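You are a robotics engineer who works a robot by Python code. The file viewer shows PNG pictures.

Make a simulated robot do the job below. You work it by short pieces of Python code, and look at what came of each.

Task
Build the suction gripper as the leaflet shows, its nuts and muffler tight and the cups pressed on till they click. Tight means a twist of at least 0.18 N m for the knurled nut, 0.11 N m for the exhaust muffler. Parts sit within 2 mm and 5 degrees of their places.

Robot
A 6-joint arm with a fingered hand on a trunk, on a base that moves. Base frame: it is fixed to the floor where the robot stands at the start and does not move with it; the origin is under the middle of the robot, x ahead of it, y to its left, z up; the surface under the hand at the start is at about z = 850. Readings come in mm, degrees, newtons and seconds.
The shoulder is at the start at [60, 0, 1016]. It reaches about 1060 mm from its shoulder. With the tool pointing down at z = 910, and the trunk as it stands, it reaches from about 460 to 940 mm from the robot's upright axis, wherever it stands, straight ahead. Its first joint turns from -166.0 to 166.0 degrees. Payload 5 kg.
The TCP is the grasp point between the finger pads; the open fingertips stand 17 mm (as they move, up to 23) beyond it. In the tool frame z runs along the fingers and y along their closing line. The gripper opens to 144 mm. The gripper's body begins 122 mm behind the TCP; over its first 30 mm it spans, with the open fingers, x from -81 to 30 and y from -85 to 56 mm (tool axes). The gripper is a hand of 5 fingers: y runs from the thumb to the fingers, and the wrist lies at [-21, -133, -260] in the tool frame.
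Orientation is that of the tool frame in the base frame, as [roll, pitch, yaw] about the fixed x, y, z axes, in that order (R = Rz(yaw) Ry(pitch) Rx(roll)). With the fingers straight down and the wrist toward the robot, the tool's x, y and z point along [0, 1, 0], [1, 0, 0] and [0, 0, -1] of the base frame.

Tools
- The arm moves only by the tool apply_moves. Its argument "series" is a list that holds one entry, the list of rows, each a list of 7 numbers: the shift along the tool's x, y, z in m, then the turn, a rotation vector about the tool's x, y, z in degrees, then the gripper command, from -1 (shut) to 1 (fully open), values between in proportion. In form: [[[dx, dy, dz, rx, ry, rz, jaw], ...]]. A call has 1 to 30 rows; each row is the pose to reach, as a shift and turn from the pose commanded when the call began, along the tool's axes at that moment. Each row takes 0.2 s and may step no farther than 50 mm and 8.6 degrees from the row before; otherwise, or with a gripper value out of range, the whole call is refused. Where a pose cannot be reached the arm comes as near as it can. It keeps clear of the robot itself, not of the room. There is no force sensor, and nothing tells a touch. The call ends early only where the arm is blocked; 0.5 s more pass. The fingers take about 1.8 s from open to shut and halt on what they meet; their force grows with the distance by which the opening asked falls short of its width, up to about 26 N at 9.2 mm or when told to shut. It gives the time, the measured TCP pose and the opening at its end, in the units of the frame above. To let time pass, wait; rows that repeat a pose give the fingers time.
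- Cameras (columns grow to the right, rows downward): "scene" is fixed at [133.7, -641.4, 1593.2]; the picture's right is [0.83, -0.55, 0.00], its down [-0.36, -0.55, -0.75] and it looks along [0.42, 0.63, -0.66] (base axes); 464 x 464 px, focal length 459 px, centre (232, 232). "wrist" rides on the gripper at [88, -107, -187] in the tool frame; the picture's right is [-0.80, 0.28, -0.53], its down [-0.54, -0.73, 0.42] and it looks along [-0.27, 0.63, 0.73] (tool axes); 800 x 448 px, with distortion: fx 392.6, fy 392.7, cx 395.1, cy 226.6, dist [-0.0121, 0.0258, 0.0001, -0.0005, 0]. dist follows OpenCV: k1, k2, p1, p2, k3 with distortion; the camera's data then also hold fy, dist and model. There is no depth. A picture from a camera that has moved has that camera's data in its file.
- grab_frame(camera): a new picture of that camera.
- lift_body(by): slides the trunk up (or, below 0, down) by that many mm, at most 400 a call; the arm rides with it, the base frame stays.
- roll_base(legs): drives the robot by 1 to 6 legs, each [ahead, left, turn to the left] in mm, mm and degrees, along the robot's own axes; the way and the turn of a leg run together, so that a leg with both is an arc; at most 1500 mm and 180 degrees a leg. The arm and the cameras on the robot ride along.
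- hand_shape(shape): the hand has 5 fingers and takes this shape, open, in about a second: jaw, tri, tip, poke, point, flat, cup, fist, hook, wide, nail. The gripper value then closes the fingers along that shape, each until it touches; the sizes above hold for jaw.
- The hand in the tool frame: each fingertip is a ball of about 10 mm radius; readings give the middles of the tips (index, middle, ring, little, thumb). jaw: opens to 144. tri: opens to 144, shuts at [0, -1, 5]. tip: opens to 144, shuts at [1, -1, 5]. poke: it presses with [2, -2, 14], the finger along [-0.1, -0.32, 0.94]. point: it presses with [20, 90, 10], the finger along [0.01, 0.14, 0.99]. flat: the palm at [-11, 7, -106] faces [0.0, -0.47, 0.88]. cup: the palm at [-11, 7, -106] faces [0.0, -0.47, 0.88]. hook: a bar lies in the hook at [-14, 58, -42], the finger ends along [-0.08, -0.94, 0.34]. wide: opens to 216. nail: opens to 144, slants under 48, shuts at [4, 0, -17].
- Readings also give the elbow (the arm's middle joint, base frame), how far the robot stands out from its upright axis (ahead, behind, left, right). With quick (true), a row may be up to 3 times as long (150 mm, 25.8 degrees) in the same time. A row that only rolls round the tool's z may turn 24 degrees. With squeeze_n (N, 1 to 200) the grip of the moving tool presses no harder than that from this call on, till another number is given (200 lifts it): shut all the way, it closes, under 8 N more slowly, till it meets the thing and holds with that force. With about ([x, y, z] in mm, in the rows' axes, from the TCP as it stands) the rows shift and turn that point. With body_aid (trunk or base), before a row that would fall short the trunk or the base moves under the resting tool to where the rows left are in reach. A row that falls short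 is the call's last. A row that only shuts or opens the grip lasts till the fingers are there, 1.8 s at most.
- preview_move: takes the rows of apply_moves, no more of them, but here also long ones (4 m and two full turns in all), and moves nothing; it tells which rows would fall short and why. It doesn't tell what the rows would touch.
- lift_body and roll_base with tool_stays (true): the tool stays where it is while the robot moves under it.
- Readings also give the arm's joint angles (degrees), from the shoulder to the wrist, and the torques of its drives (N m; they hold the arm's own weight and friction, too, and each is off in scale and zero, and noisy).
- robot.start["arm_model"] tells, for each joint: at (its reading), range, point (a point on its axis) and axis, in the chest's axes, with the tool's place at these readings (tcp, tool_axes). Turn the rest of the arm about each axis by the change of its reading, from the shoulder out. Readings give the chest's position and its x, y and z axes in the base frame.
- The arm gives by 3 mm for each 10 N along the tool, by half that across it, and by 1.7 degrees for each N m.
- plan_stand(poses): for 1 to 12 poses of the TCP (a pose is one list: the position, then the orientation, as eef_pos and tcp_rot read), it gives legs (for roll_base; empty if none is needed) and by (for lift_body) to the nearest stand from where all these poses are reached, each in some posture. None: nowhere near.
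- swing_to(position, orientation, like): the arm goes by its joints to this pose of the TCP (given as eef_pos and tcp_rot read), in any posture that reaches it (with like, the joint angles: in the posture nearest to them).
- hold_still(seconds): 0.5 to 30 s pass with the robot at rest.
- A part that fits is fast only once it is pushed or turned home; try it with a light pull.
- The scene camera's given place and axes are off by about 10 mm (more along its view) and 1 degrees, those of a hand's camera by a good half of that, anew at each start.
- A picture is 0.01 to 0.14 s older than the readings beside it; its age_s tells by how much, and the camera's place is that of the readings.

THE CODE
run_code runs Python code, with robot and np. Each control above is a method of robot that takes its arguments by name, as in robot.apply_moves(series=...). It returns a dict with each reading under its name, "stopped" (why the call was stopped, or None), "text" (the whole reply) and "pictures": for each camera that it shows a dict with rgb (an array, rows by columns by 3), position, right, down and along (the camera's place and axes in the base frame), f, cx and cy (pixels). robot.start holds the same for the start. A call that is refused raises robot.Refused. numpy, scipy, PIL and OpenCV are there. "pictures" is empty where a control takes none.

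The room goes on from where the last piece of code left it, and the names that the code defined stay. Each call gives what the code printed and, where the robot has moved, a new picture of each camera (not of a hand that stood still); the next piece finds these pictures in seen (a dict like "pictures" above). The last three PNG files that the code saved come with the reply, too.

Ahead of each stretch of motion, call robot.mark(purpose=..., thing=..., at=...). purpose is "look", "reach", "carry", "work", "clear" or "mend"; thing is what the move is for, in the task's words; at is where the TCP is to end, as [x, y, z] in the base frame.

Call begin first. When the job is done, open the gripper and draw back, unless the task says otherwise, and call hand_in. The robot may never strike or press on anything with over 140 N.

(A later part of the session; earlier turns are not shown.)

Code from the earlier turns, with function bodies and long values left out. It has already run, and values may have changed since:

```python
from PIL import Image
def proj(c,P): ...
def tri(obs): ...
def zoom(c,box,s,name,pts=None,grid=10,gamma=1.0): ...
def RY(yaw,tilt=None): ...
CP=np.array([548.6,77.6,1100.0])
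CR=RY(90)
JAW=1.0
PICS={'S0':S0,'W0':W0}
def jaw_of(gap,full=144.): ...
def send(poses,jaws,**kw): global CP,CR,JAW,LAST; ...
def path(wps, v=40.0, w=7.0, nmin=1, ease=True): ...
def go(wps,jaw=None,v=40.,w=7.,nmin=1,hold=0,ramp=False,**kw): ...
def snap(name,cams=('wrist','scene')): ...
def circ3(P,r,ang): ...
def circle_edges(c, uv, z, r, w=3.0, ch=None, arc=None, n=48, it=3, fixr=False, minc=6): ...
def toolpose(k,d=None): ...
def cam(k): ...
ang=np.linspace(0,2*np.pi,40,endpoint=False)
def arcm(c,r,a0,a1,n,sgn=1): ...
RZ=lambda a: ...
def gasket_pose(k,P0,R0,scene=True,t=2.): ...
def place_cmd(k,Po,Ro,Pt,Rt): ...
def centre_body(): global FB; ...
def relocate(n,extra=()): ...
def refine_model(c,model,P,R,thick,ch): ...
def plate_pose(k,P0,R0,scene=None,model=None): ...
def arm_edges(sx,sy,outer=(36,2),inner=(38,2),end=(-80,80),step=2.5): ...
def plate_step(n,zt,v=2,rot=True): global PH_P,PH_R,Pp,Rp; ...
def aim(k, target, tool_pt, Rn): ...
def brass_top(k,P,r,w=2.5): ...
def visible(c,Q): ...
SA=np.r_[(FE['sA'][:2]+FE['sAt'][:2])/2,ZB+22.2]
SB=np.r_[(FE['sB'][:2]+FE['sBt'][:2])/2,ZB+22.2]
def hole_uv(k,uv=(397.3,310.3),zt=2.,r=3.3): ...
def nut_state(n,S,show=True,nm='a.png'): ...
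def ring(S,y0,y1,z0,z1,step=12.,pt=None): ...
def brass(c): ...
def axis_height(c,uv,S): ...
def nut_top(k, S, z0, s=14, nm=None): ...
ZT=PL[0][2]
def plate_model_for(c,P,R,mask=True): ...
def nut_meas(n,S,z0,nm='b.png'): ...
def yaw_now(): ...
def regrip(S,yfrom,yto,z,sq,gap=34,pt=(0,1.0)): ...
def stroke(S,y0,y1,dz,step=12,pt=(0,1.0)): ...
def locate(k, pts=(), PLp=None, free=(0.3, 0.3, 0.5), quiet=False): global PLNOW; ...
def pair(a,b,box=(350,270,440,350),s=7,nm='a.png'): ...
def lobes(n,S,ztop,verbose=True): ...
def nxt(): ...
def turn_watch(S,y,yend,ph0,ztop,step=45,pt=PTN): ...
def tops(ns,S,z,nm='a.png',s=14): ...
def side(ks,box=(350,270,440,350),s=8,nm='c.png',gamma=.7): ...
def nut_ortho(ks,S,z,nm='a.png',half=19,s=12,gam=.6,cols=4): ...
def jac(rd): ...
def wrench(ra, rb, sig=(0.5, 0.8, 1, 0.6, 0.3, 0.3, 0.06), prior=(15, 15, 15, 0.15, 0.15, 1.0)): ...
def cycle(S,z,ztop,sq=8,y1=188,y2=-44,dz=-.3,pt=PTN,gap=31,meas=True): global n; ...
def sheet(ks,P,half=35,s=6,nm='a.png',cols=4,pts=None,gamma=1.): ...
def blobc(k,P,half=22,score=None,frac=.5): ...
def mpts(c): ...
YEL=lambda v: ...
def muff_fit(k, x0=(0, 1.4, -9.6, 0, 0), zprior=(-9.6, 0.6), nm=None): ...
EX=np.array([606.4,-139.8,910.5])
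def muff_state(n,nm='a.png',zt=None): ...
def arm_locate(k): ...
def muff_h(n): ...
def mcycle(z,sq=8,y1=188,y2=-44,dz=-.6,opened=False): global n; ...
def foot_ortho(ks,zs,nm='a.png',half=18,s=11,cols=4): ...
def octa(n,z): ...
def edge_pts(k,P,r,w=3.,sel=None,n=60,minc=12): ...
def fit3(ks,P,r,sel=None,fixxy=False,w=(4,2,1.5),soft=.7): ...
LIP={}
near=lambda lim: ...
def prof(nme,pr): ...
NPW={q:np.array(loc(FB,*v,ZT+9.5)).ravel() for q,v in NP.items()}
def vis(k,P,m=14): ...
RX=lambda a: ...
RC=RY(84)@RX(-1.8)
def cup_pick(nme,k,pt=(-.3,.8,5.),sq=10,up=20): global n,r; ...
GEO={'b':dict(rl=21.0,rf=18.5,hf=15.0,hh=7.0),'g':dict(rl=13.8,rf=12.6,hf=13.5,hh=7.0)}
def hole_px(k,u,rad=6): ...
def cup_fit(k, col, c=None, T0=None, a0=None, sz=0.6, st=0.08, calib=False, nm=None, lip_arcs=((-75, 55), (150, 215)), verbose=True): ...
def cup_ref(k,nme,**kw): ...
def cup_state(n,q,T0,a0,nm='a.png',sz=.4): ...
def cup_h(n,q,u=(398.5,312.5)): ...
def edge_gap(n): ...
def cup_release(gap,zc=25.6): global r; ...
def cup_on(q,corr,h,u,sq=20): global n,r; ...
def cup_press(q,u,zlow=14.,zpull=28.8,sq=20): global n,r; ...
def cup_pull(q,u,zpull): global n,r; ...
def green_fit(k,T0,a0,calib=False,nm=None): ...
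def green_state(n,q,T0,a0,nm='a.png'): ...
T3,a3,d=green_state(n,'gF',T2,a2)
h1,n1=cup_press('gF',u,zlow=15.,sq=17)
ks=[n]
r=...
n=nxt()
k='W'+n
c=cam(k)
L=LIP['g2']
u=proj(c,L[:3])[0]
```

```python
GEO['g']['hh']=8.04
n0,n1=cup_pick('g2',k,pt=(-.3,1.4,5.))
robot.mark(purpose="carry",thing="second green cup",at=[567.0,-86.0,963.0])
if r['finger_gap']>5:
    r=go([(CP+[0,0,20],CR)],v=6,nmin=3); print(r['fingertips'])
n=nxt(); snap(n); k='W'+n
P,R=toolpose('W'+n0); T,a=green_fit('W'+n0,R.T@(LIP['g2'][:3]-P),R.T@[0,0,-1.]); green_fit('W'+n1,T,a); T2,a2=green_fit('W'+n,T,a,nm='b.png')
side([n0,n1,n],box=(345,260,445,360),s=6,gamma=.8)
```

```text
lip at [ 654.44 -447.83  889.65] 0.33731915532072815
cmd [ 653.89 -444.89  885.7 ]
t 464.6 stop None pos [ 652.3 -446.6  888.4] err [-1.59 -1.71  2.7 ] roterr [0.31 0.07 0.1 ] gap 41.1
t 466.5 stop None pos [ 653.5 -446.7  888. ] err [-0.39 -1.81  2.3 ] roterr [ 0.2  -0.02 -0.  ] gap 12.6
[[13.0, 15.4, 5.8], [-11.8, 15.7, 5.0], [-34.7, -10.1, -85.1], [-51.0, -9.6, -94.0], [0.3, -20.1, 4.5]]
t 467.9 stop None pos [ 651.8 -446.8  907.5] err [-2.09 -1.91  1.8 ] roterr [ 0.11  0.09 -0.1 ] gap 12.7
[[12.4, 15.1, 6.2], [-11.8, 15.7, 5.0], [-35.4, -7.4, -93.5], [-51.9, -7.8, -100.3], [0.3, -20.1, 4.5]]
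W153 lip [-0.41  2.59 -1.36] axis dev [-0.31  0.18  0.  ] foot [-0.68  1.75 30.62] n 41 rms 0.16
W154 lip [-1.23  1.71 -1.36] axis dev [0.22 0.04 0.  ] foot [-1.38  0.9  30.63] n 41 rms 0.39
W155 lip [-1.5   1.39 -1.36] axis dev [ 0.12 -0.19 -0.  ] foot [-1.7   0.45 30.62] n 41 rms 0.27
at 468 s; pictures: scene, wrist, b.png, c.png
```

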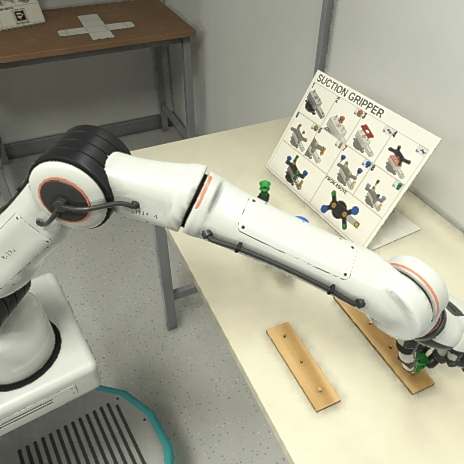

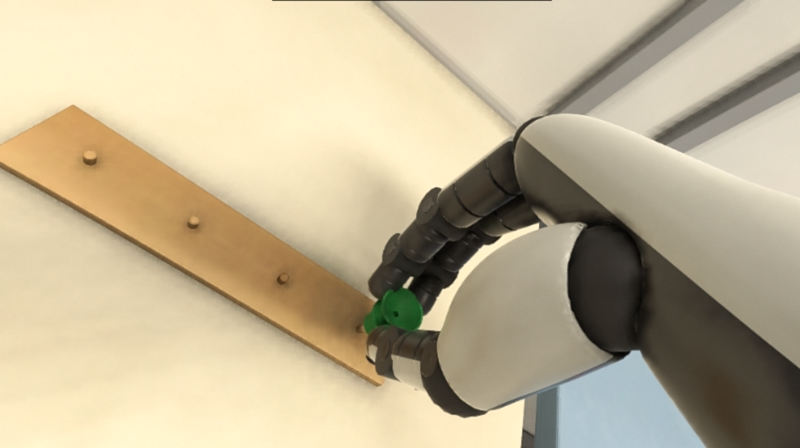

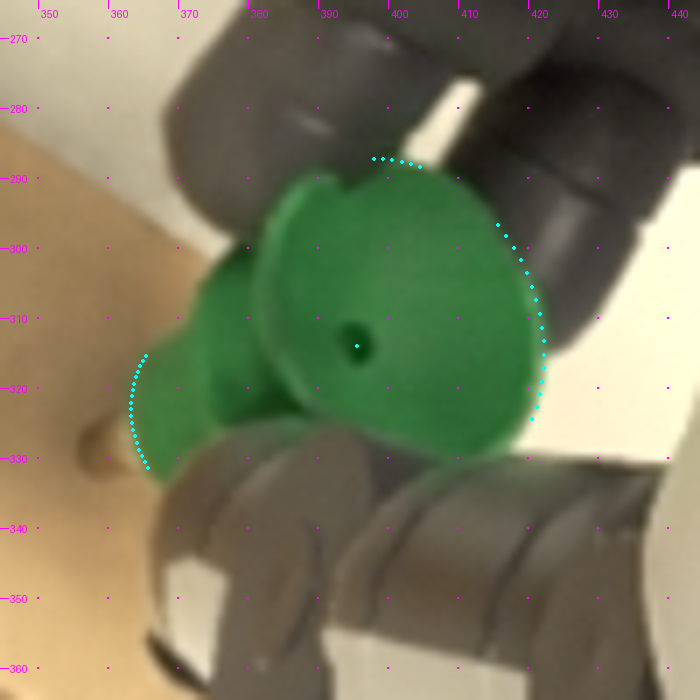

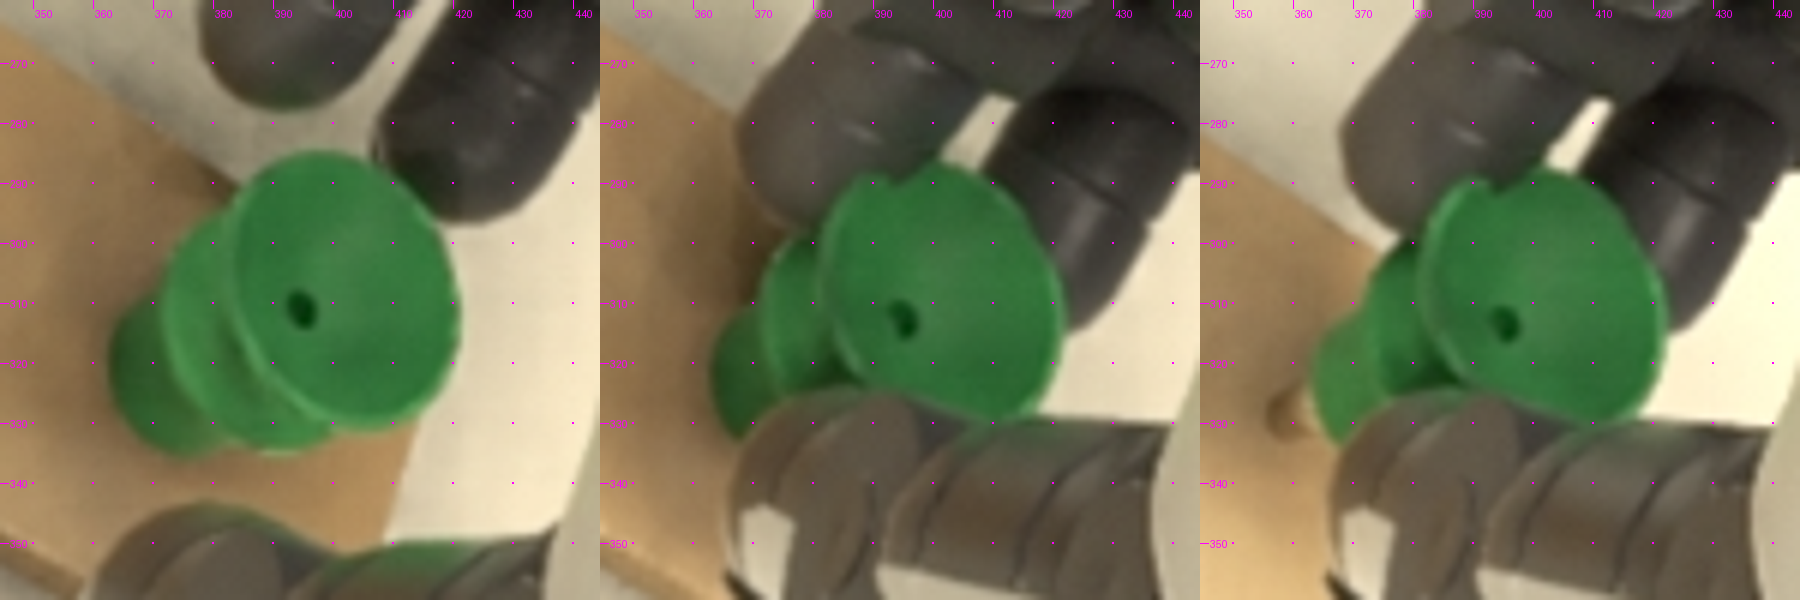

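```python
T2,a2=green_fit('W'+n,T2+[.35,-.45,-.8],a2)
FOOT=T2+32*a2; N=NPW['gN']; tgt=N+[0,0,9]-RC@FOOT+[1.5,2.2,-1.7]; print(tgt)
r=go([((642,-410,958),RC),((590,-215,1002),RC),(tgt+[4,-20,18],RC),(tgt,RC)],v=35); print(r['fingertips'],r['joint torques']); r_free=r
n=nxt(); snap(n); T3,a3,d=green_state(n,'gN',T2,a2)
```

```text
W155 lip [-1.06  0.81 -2.16] axis dev [-0.28  0.44  0.01] foot [-1.42  0.11 29.83] n 41 rms 0.31
[567.85 -83.19 981.6 ]
t 472.1 stop None pos [566.7 -84.  982.7] err [-1.15 -0.81  1.1 ] roterr [ 0.11  0.09 -0.1 ] gap 12.4
[[12.1, 14.1, 5.9], [-12.7, 14.7, 5.1], [-35.9, -6.0, -92.9], [-51.9, -7.8, -100.3], [0.3, -20.1, 4.5]] [0.14, -15.9, -0.13, -15.99, 0.42, -1.97, 0.16]
W156 located [-0.08  0.32  0.74  0.01 -0.03  0.01 -0.3   0.02 -0.07 -0.05] n 82 rms 0.07
W156 lip [-1.51  0.64 -2.16] axis dev [1.01 0.42 0.01] foot [-1.3   0.18 29.83] n 41 rms 0.28
156 foot-nipple top [-0.31  0.77  9.24] foot over plate 18.84 tilt [0.92 0.37] pose-cmd [-1.85 -1.59  1.95]
at 472 s; pictures: scene, wrist, a.png
```

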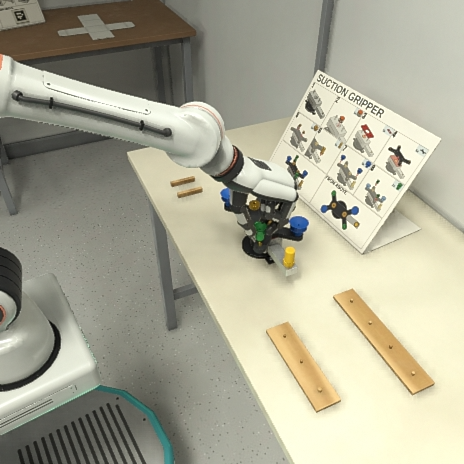

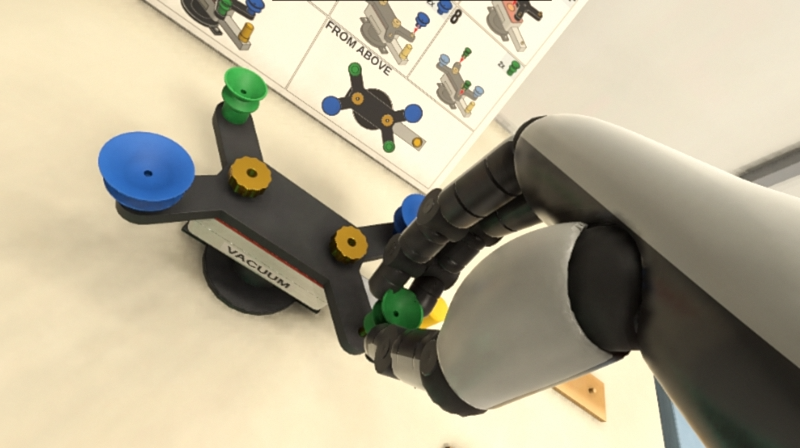

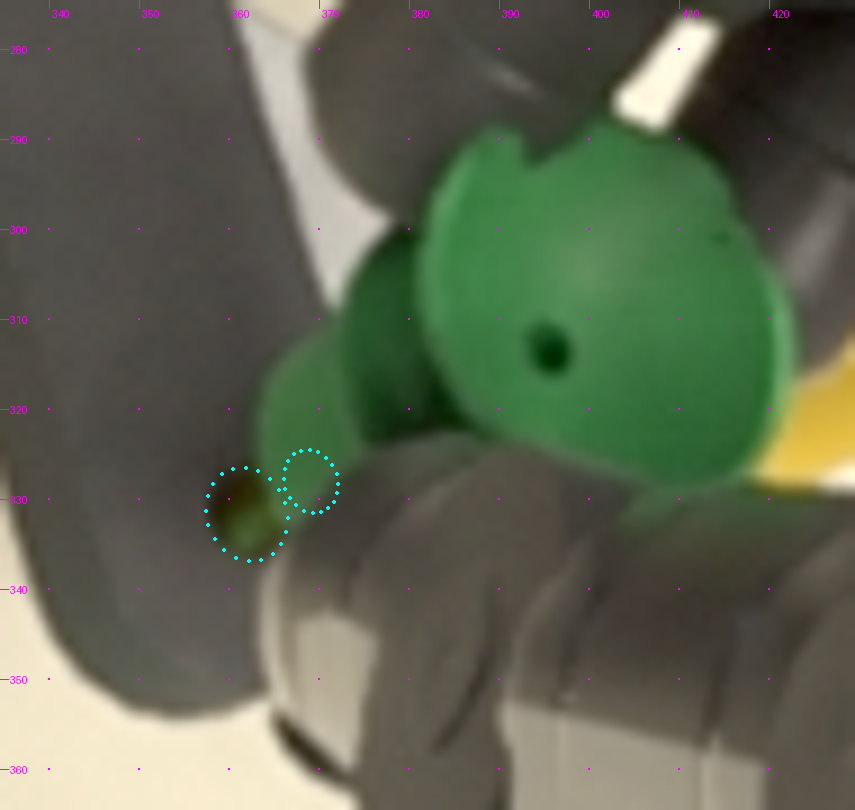

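```python
GEO['g']['hh']=7.6; u=(395.8,313.5)
h,w=cup_on('gN',(0.,-.2),9.2,u); GEO['g']['hh']=8.04; T4,a4,d=green_state(n,'gN',T3,a3); GEO['g']['hh']=7.6; ks=[n]
if d[2]<-2.3 and np.hypot(*d[:2])<1.1 and abs(w[2])<7:
    robot.mark(purpose="work",thing="second green cup",at=[566.8,-85.5,963.0])
    h1,n1=cup_press('gN',u,zlow=15.,sq=17); ks.append(n)
    if h1<1.3:
        h2=cup_pull('gN',u,29.8); ks.append(n)
side(ks,box=(335,270,435,370),s=6,gamma=.7)
```

```text
t 473.6 stop None pos [567.2 -86.  970.2] err [-0.65 -2.61  2.3 ] roterr [ 0.09 -0.11 -0.  ] gap 10.6
[-2.73  1.4  -1.64 -0.02 -0.02  0.06]
157 foot over plate 6.92 side 0.18 hole px [396.35 313.89] TCP over plate 35.98 cmd 33.01
W157 located [-0.21  0.75  0.44  0.01 -0.02  0.01 -0.29  0.05 -0.13 -0.08] n 75 rms 0.08
W157 lip [-2.04  0.96 -2.16] axis dev [ 0.57 -0.52 -0.02] foot [-1.51  0.2  29.82] n 36 rms 0.28
157 foot-nipple top [ 0.79 -0.33 -3.43] foot over plate 6.17 tilt [0.61 0.94] pose-cmd [-0.82 -2.25  2.97]
t 475.3 stop None pos [568.7 -86.1 961.8] err [ 0.85 -2.71 11.91] roterr [-0.05 -0.5  -0.  ] gap 12.0
press [  3.15   0.54 -19.42   0.01   0.     0.09] [12.0, 9.6, 4.0] [-0.3, -17.8, 3.2]
158 foot over plate -0.38 side 0.19 hole px [396.64 314.3 ] TCP over plate 27.28 cmd 15.0
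t 476.8 stop None pos [567.9 -85.3 964. ] err [ 0.05 -1.91 -0.69] roterr [ 0.2  -0.02  0.1 ] gap 10.3
pull [-1.65  1.2   5.31 -0.   -0.01  0.  ]
159 foot over plate -0.15 side 0.03 hole px [396.48 314.23] TCP over plate 28.72 cmd 29.8
at 477 s; pictures: scene, wrist, a.png, c.png
```

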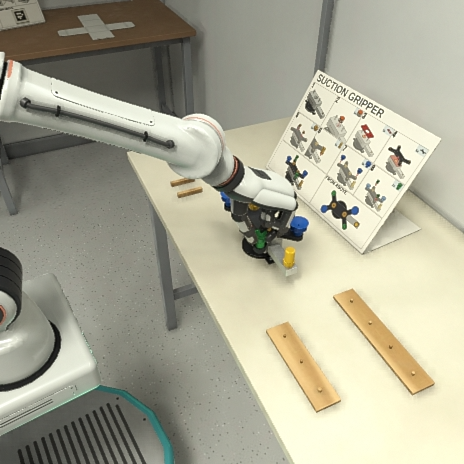

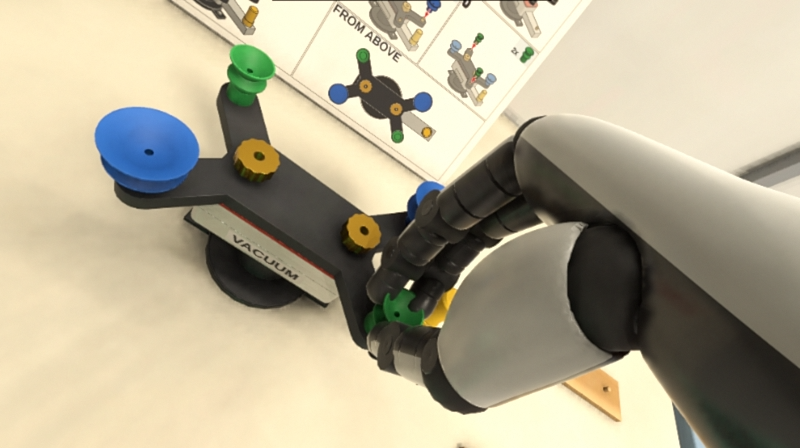

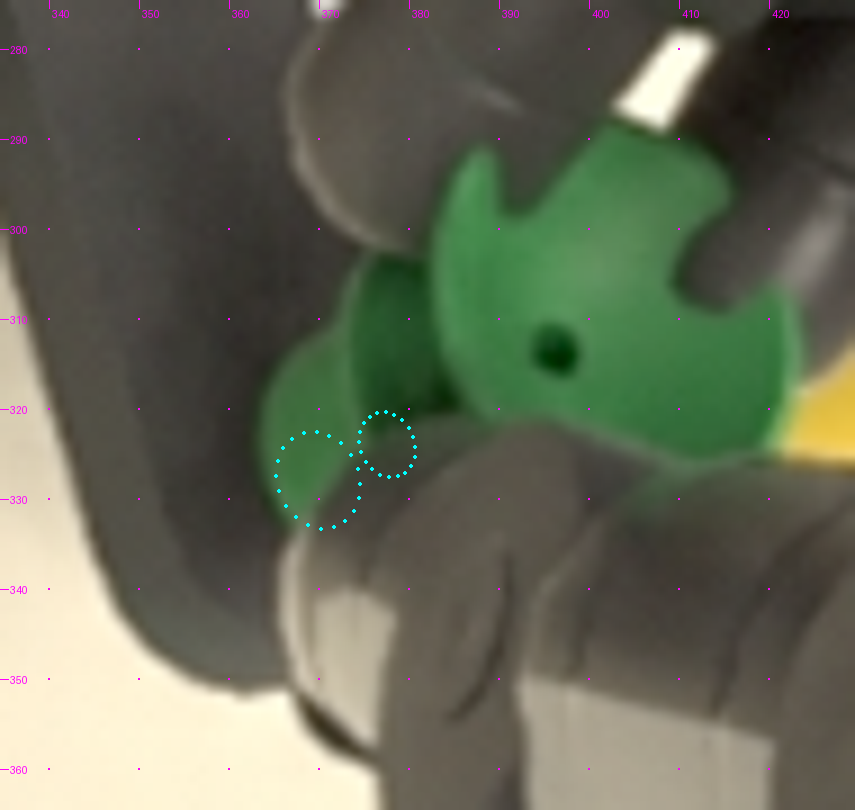

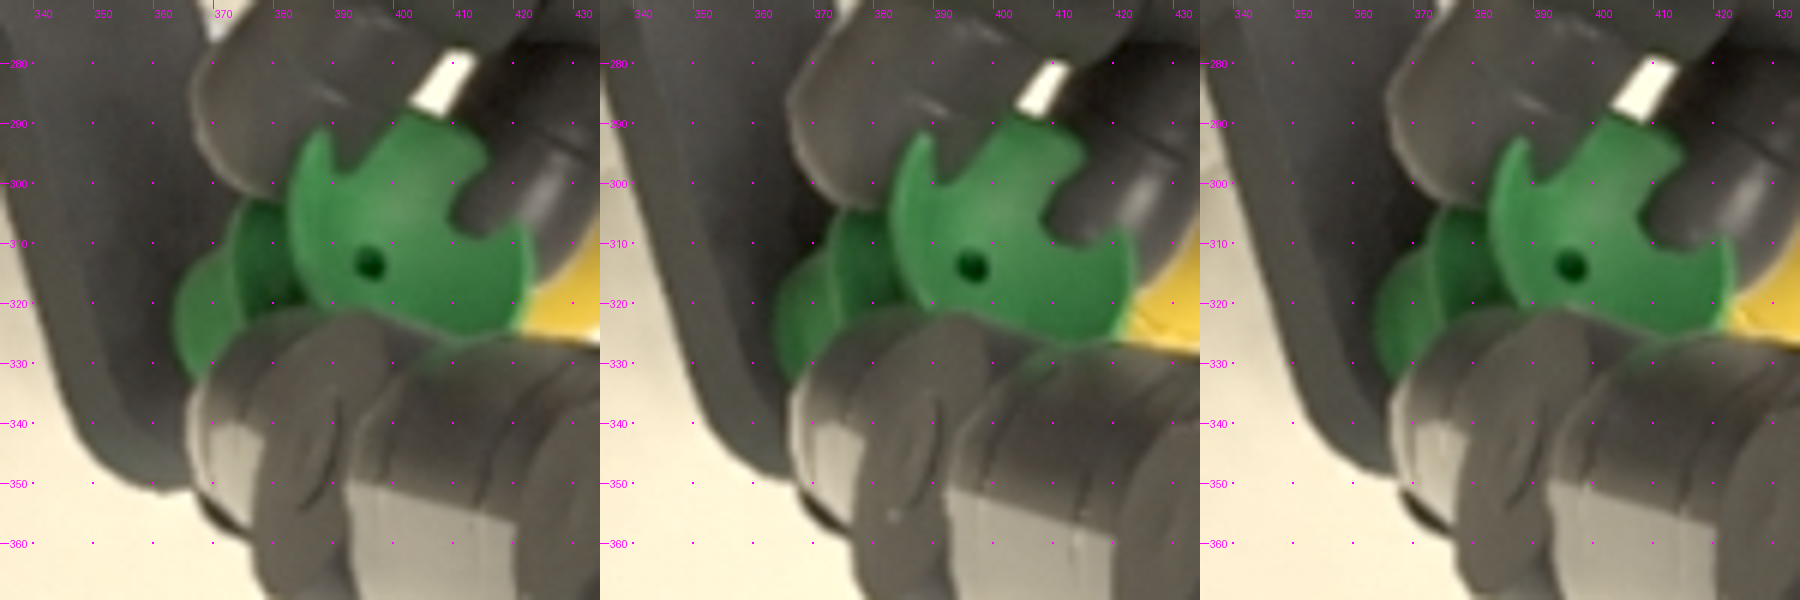

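```python
robot.mark(purpose="clear",thing="second green cup",at=[505.0,-190.0,1060.0])
r=send([(CP,CR)],[jaw_of(41)])
n=nxt(); snap(n,('wrist',)); cup_h(n,'gN',u); nR=n
ps=path([(CP+[0,0,40],RC),((550,-115,1035),RY(84)),((506,-188,1058),RY(84))],25,7)
js=[JAW]*2+list(np.linspace(JAW,1,len(ps)-1)[1:]); r=send(ps,js)
n=nxt(); snap(n); k='W'+n; locate(k)
Image.fromarray(PICS[k]['rgb']).resize((1600,896),Image.BICUBIC).save('a.png')
Image.fromarray(PICS['S'+n]['rgb']).resize((928,928),Image.BICUBIC).save('b.png')
```

```text
t 478.4 stop None pos [567.  -84.9 965.5] err [-0.85 -1.51  0.81] roterr [0.11 0.09 0.1 ] gap 43.4
160 foot over plate 0.29 side -0.13 hole px [395.09 315.21] TCP over plate 31.31 cmd 29.8
t 480.7 stop None pos [ 504.6 -190.2 1058.9] err [-1.4 -2.2  0.9] roterr [-0.11 -0.09 -0.1 ] gap 118.1
W161 located [-0.47  0.27  0.46  0.08  0.    0.03 -0.26  0.1  -0.06 -0.09] n 95 rms 0.12
at 481 s; pictures: scene, wrist, a.png, b.png
```

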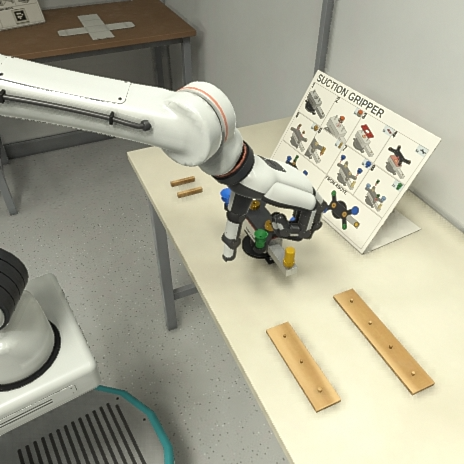

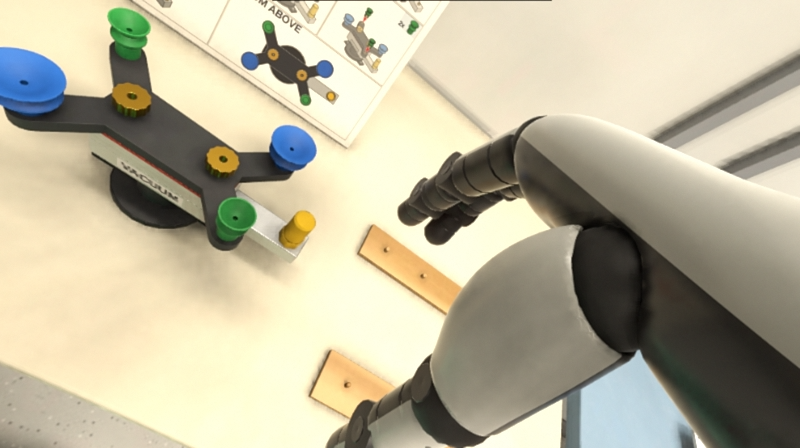

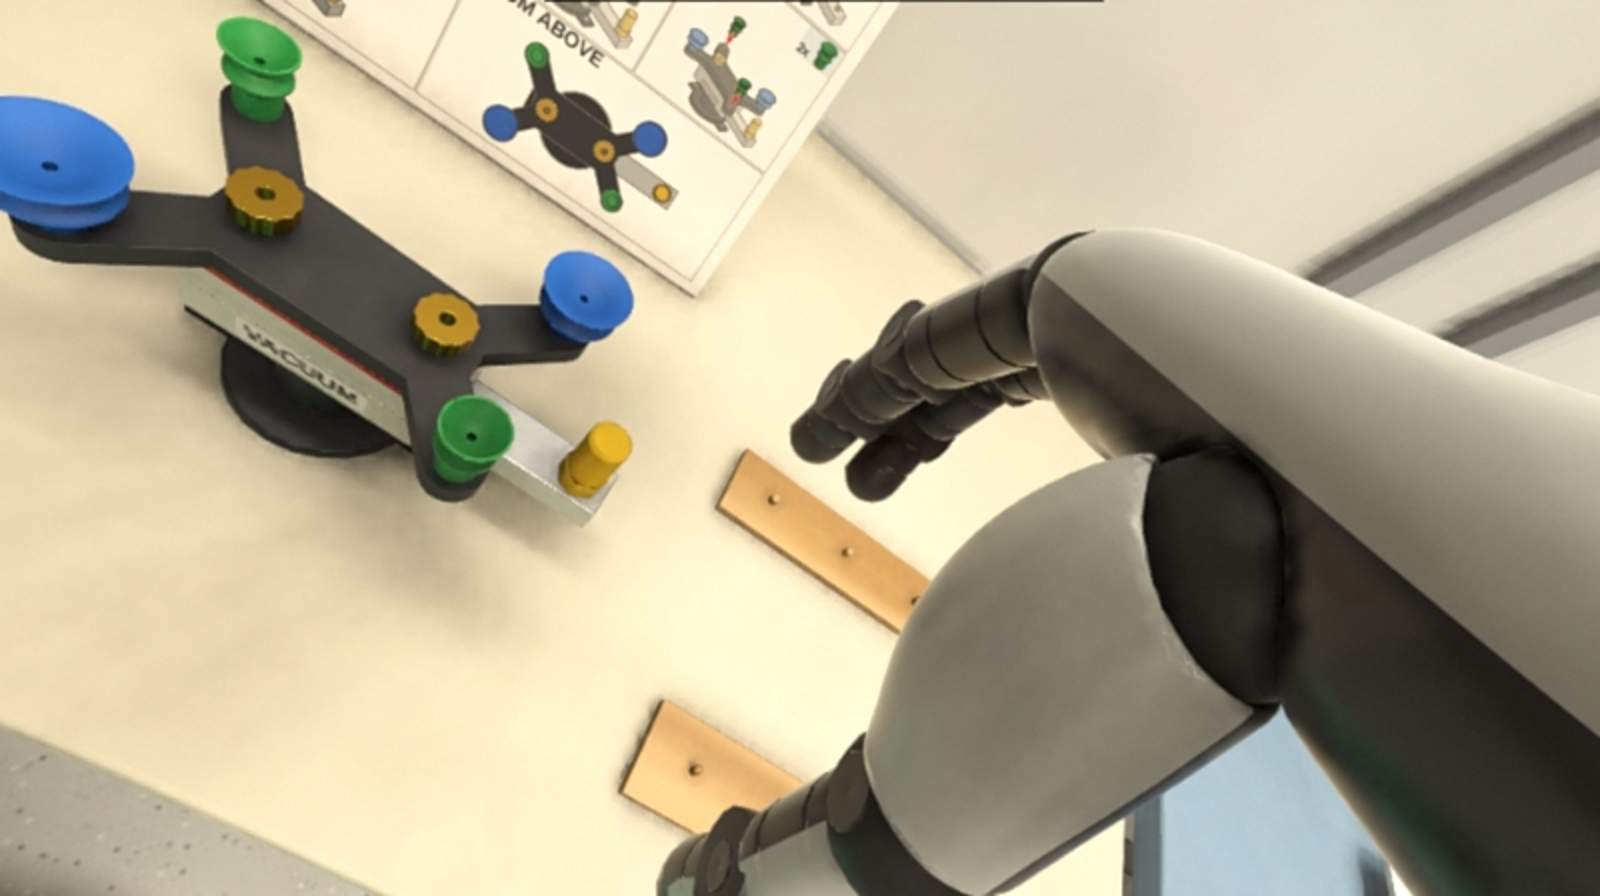

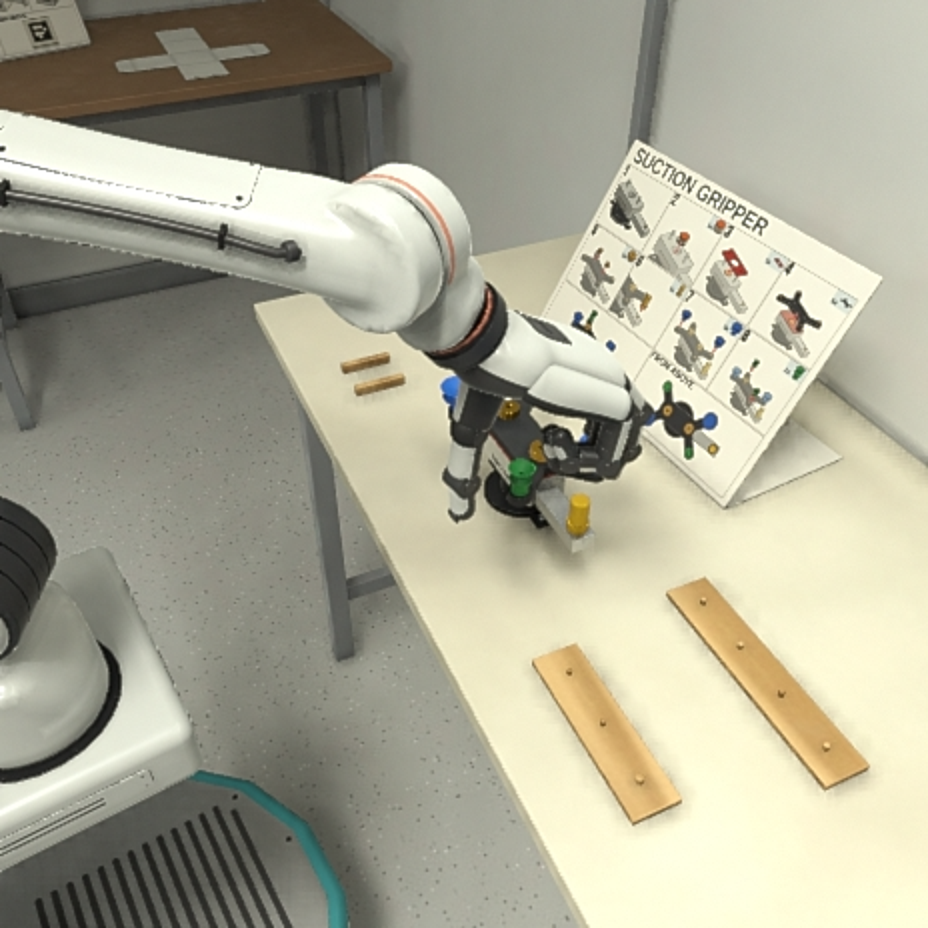

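```python
c=cam(k)
for q in NPW:
    u_=proj(c,np.r_[NPW[q][:2],ZT+32-7.55])[0]; GEO[q[0]]['hh']=7.55; print(q,end=' '); cup_h(n,q,u_)
for kk in ['138','141','156','160',n]:
    for S,nm_ in ((SA,'A'),(SB+[0,.5,0],'B')):
        print(nm_,end=' '); lobes(kk,S,ZT+14.0)
for S,nm_ in ((SA,'A'),(SB+[0,.5,0],'B')):
    ob=[]
    for kk in ['W121','W138','W156','W160',k]:
        e,Pc,rr,sd=circle_edges(cam(kk),proj(cam(kk),np.r_[S[:2],ZT+14])[0],ZT+14,3.3,w=2,fixr=True,minc=4); ob.append((cam(kk),proj(cam(kk),Pc)[0]))
    P,res=tri(ob); print(nm_,P,'over plate',P[2]-ZT,np.abs(res).max())
MTF=np.r_[EX[:2],943.5]
ks=['W121','W138','W141',k,'W111','S141']
sheet(['W121','W125','W141',k,'W116','S141'],MTF-[0,0,18],half=50,s=5,cols=3,nm='a.png',pts=np.vstack([circ3(MTF-[0,0,1.2],10.3,ang[::2]),circ3(np.r_[EX[:2],903.5],11.7,ang[::2])]))
octa(n,903.5); octa('121',903.5)
pts=np.vstack([circ3(np.r_[NPW[q][:2],ZT+32],21.1 if q[0]=='b' else 13.9,ang) for q in NPW])
zoom(c,(0,0,340,270),4,'b.png',pts=proj(c,pts),grid=0)
```

```text
bN 161 foot over plate -0.39 side -0.11 hole px [24.46 82.77] TCP over plate 124.29 cmd 123.11
bF 161 foot over plate -0.44 side -0.16 hole px [291.58 149.01] TCP over plate 124.29 cmd 123.11
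gF 161 foot over plate -2.52 side 0.02 hole px [128.94  32.37] TCP over plate 124.29 cmd 123.11
gN 161 foot over plate 0.27 side -0.29 hole px [235.38 218.  ] TCP over plate 124.29 cmd 123.11
A 138 r 12.54 off [0.25 0.51] amp 0.37 phase world 12.8 phase in hand 18.6 n 189
B 138 r 12.53 off [ 0.19 -0.09] amp 0.4 phase world 17.5 phase in hand 23.3 n 174
A 141 r 12.55 off [0.21 0.51] amp 0.36 phase world 12.9 phase in hand 18.7 n 189
B 141 r 12.6 off [ 0.06 -0.15] amp 0.38 phase world 17.6 phase in hand 23.4 n 177
A 156 r 12.68 off [0.42 0.55] amp 0.32 phase world 12.4 phase in hand 18.3 n 168
B 156 r 12.7 off [ 0.39 -0.16] amp 0.3 phase world 18.6 phase in hand 24.6 n 173
A 160 r 12.71 off [0.37 0.46] amp 0.36 phase world 11.7 phase in hand 17.7 n 168
B 160 r 12.73 off [ 0.37 -0.24] amp 0.3 phase world 17.0 phase in hand 23.0 n 174
A 161 r 12.67 off [0.57 0.7 ] amp 0.25 phase world 10.2 phase in hand 16.2 n 173
B 161 r 12.72 off [0.34 0.03] amp 0.3 phase world 18.2 phase in hand 24.2 n 162
A [629.17  24.04 949.31] over plate 14.419189019935288 0.3
B [618.11 -55.38 949.37] over plate 14.475631748851356 0.2
161 corner phase world 44.5 in hand 5.5 cost 1.07 / 3.26
121 corner phase world 42.5 in hand 11.4 cost 0.83 / 3.15
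at 481 s; pictures: a.png, b.png
```

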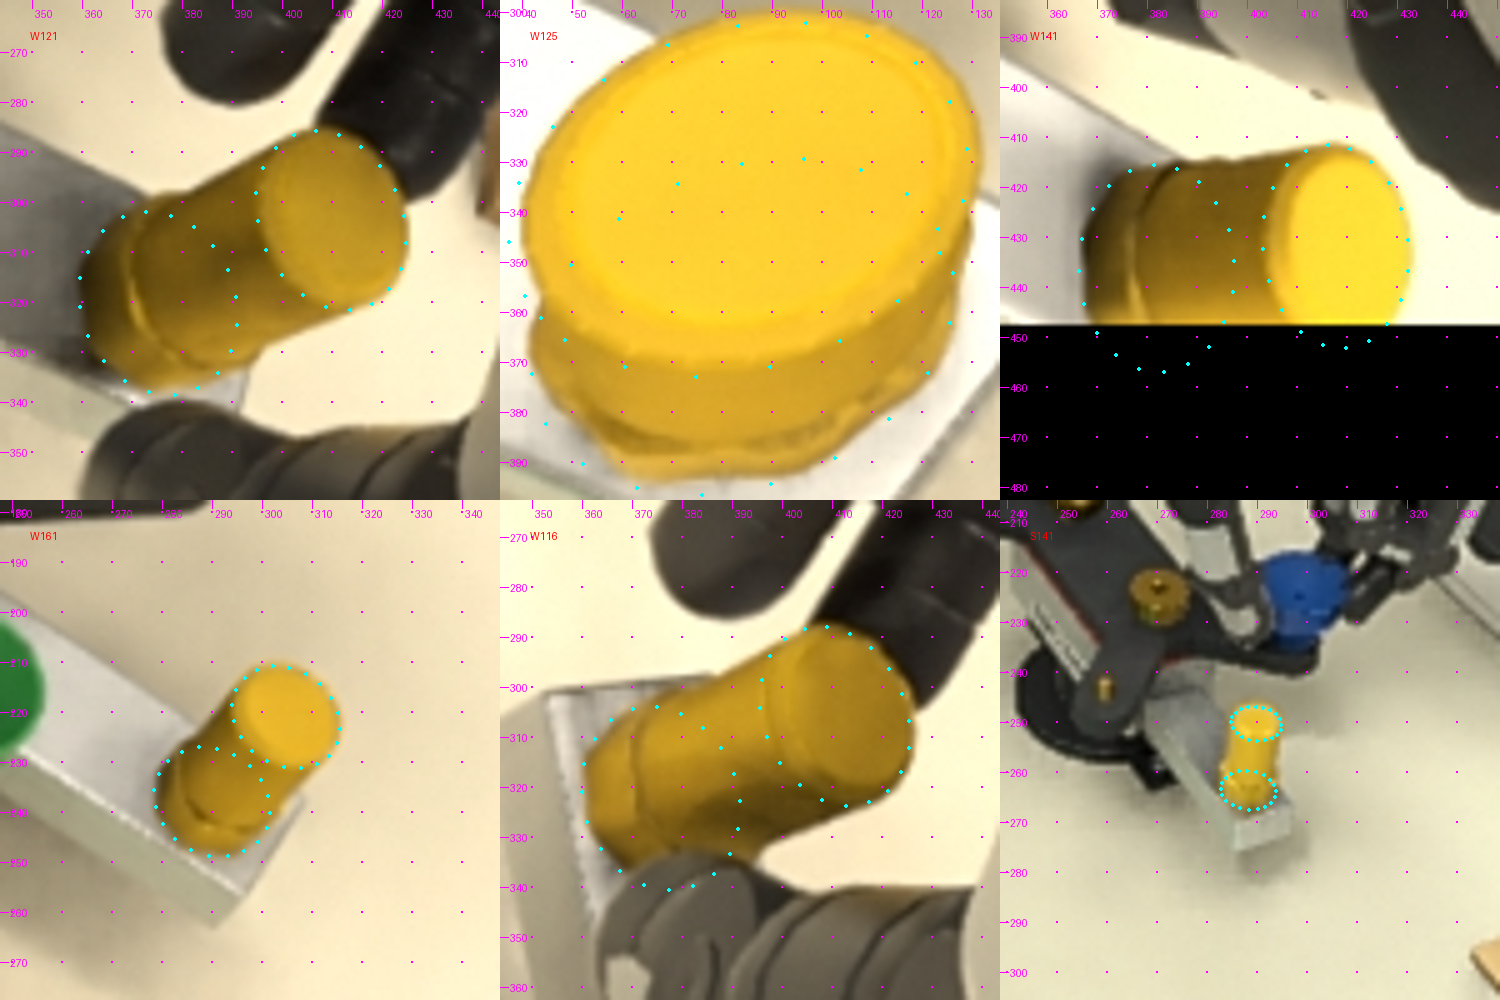

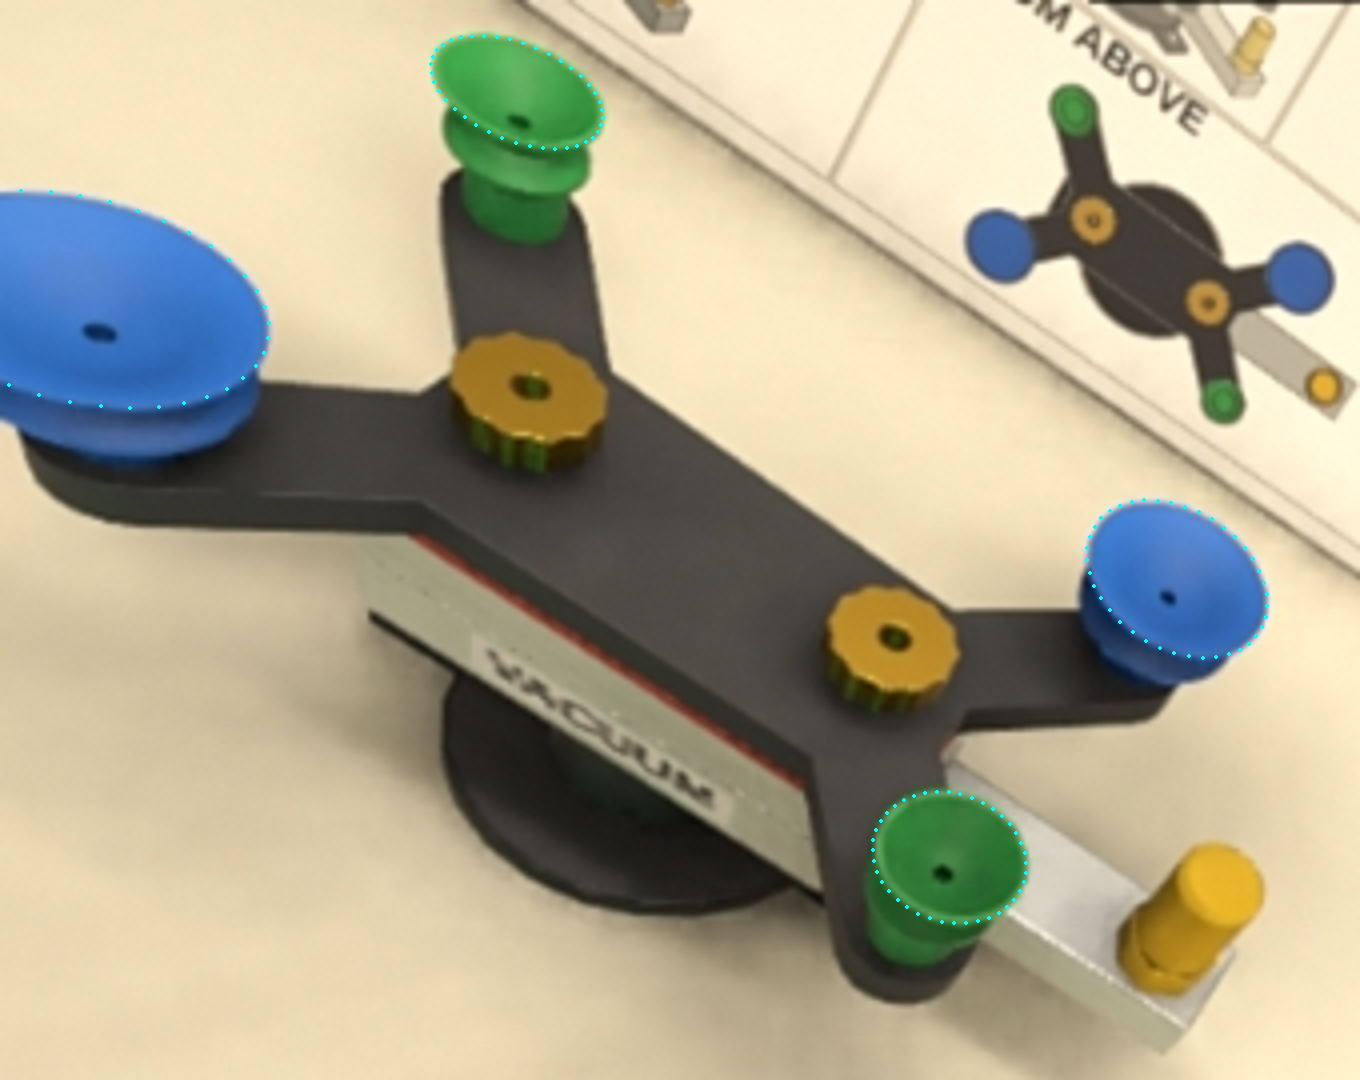

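```python
for kk in ['85','99','100','101','102','118','119','120','121','138','156']:
    lobes(kk,SA+[.1,.45,0],ZT+14.4)
n=nxt(); snap(n)
s0=robot.start['pictures']['scene']['rgb']; s1=PICS['S'+n]['rgb']
Image.fromarray(np.hstack([s0,s1])).resize((1856,928),Image.BICUBIC).save('a.png')
Image.fromarray(PICS['W'+n]['rgb']).save('b.png')
```

```text
85 r 12.63 off [-0.16 -0.12] amp 0.39 phase world 9.2 phase in hand 12.1 n 159
99 r 12.64 off [0.26 0.19] amp 0.33 phase world 11.9 phase in hand 18.9 n 158
100 r 12.54 off [-0.1  0.1] amp 0.4 phase world 12.5 phase in hand 4.4 n 190
101 r 12.54 off [0.02 0.04] amp 0.39 phase world 12.4 phase in hand 24.2 n 190
102 r 12.51 off [-0.11 -0.07] amp 0.4 phase world 12.0 phase in hand 8.2 n 189
118 r 12.72 off [0.19 0.18] amp 0.34 phase world 12.8 phase in hand 13.0 n 184
119 r 12.7 off [0.04 0.19] amp 0.37 phase world 13.6 phase in hand 5.1 n 170
120 r 12.61 off [0.01 0.1 ] amp 0.36 phase world 12.8 phase in hand 26.8 n 182
121 r 12.61 off [-0.08  0.14] amp 0.36 phase world 12.8 phase in hand 26.7 n 182
138 r 12.52 off [0.01 0.02] amp 0.4 phase world 12.6 phase in hand 18.4 n 189
156 r 12.68 off [0.04 0.05] amp 0.33 phase world 12.6 phase in hand 18.5 n 175
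at 481 s; pictures: a.png, b.png
```

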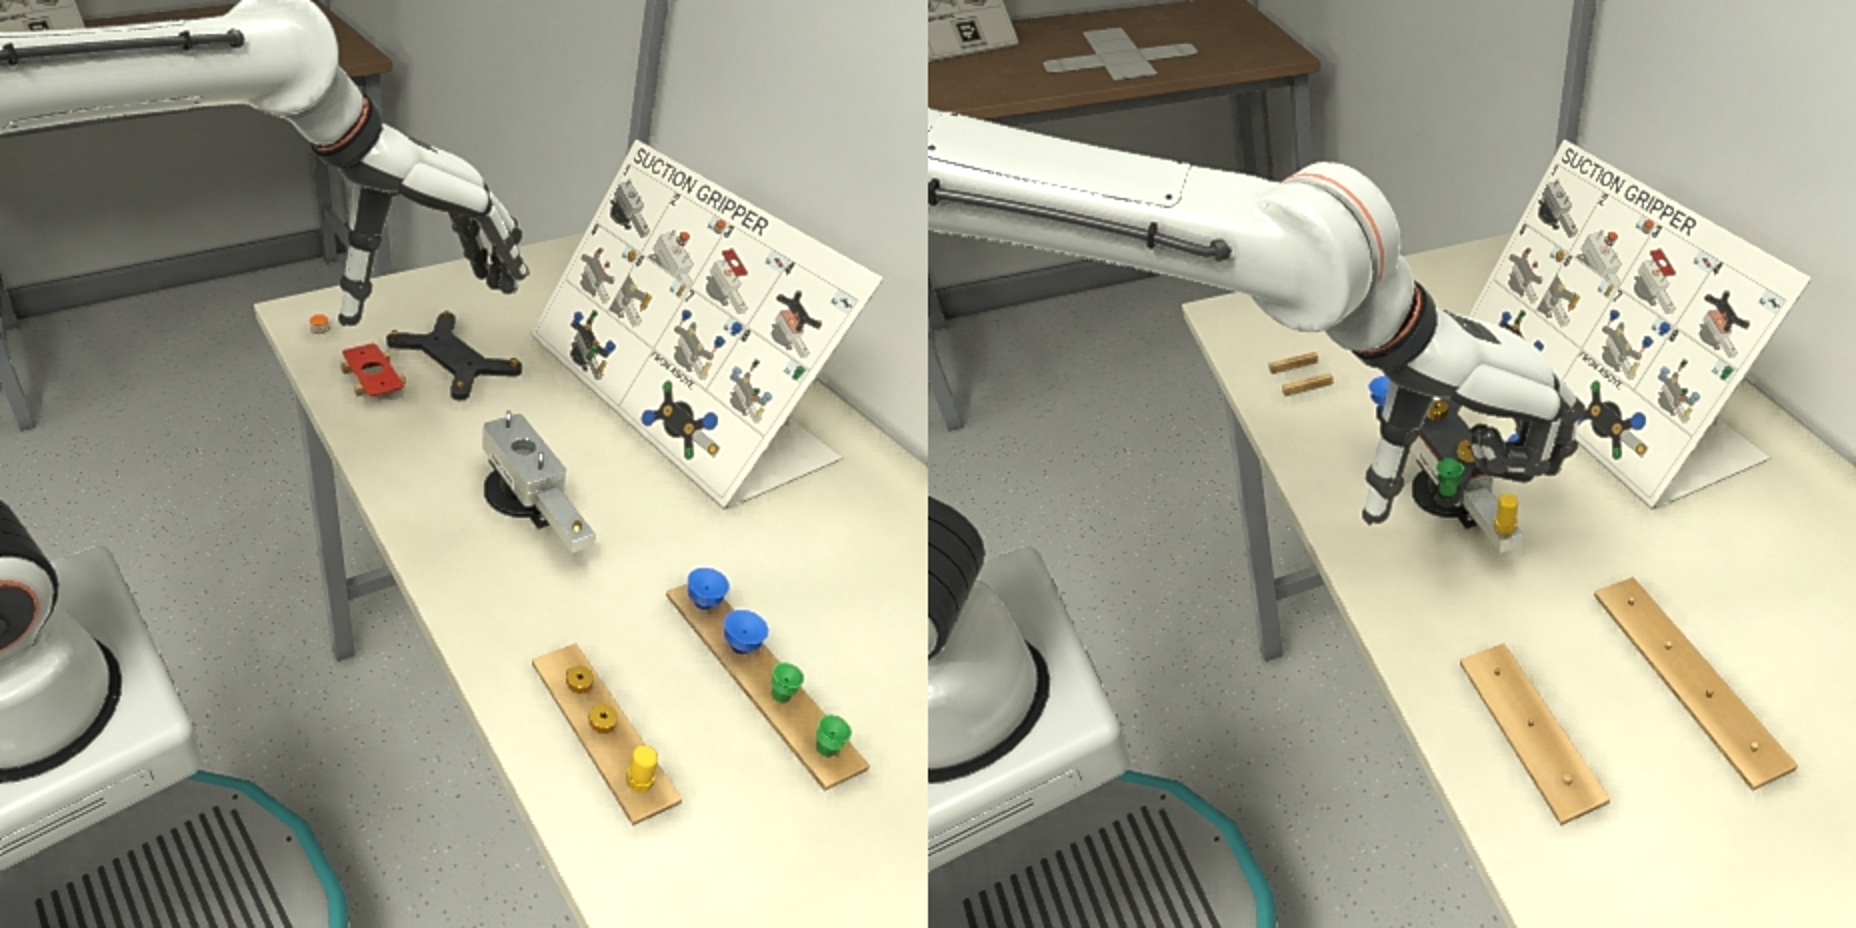

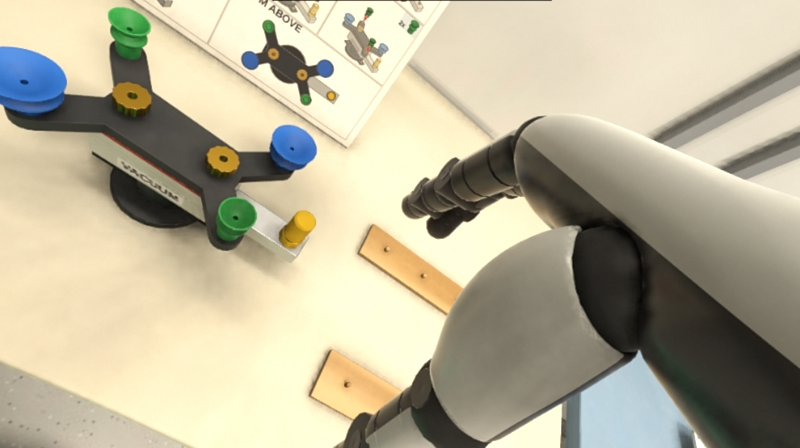

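Request:
hand_in()

```text
Handed in.
```

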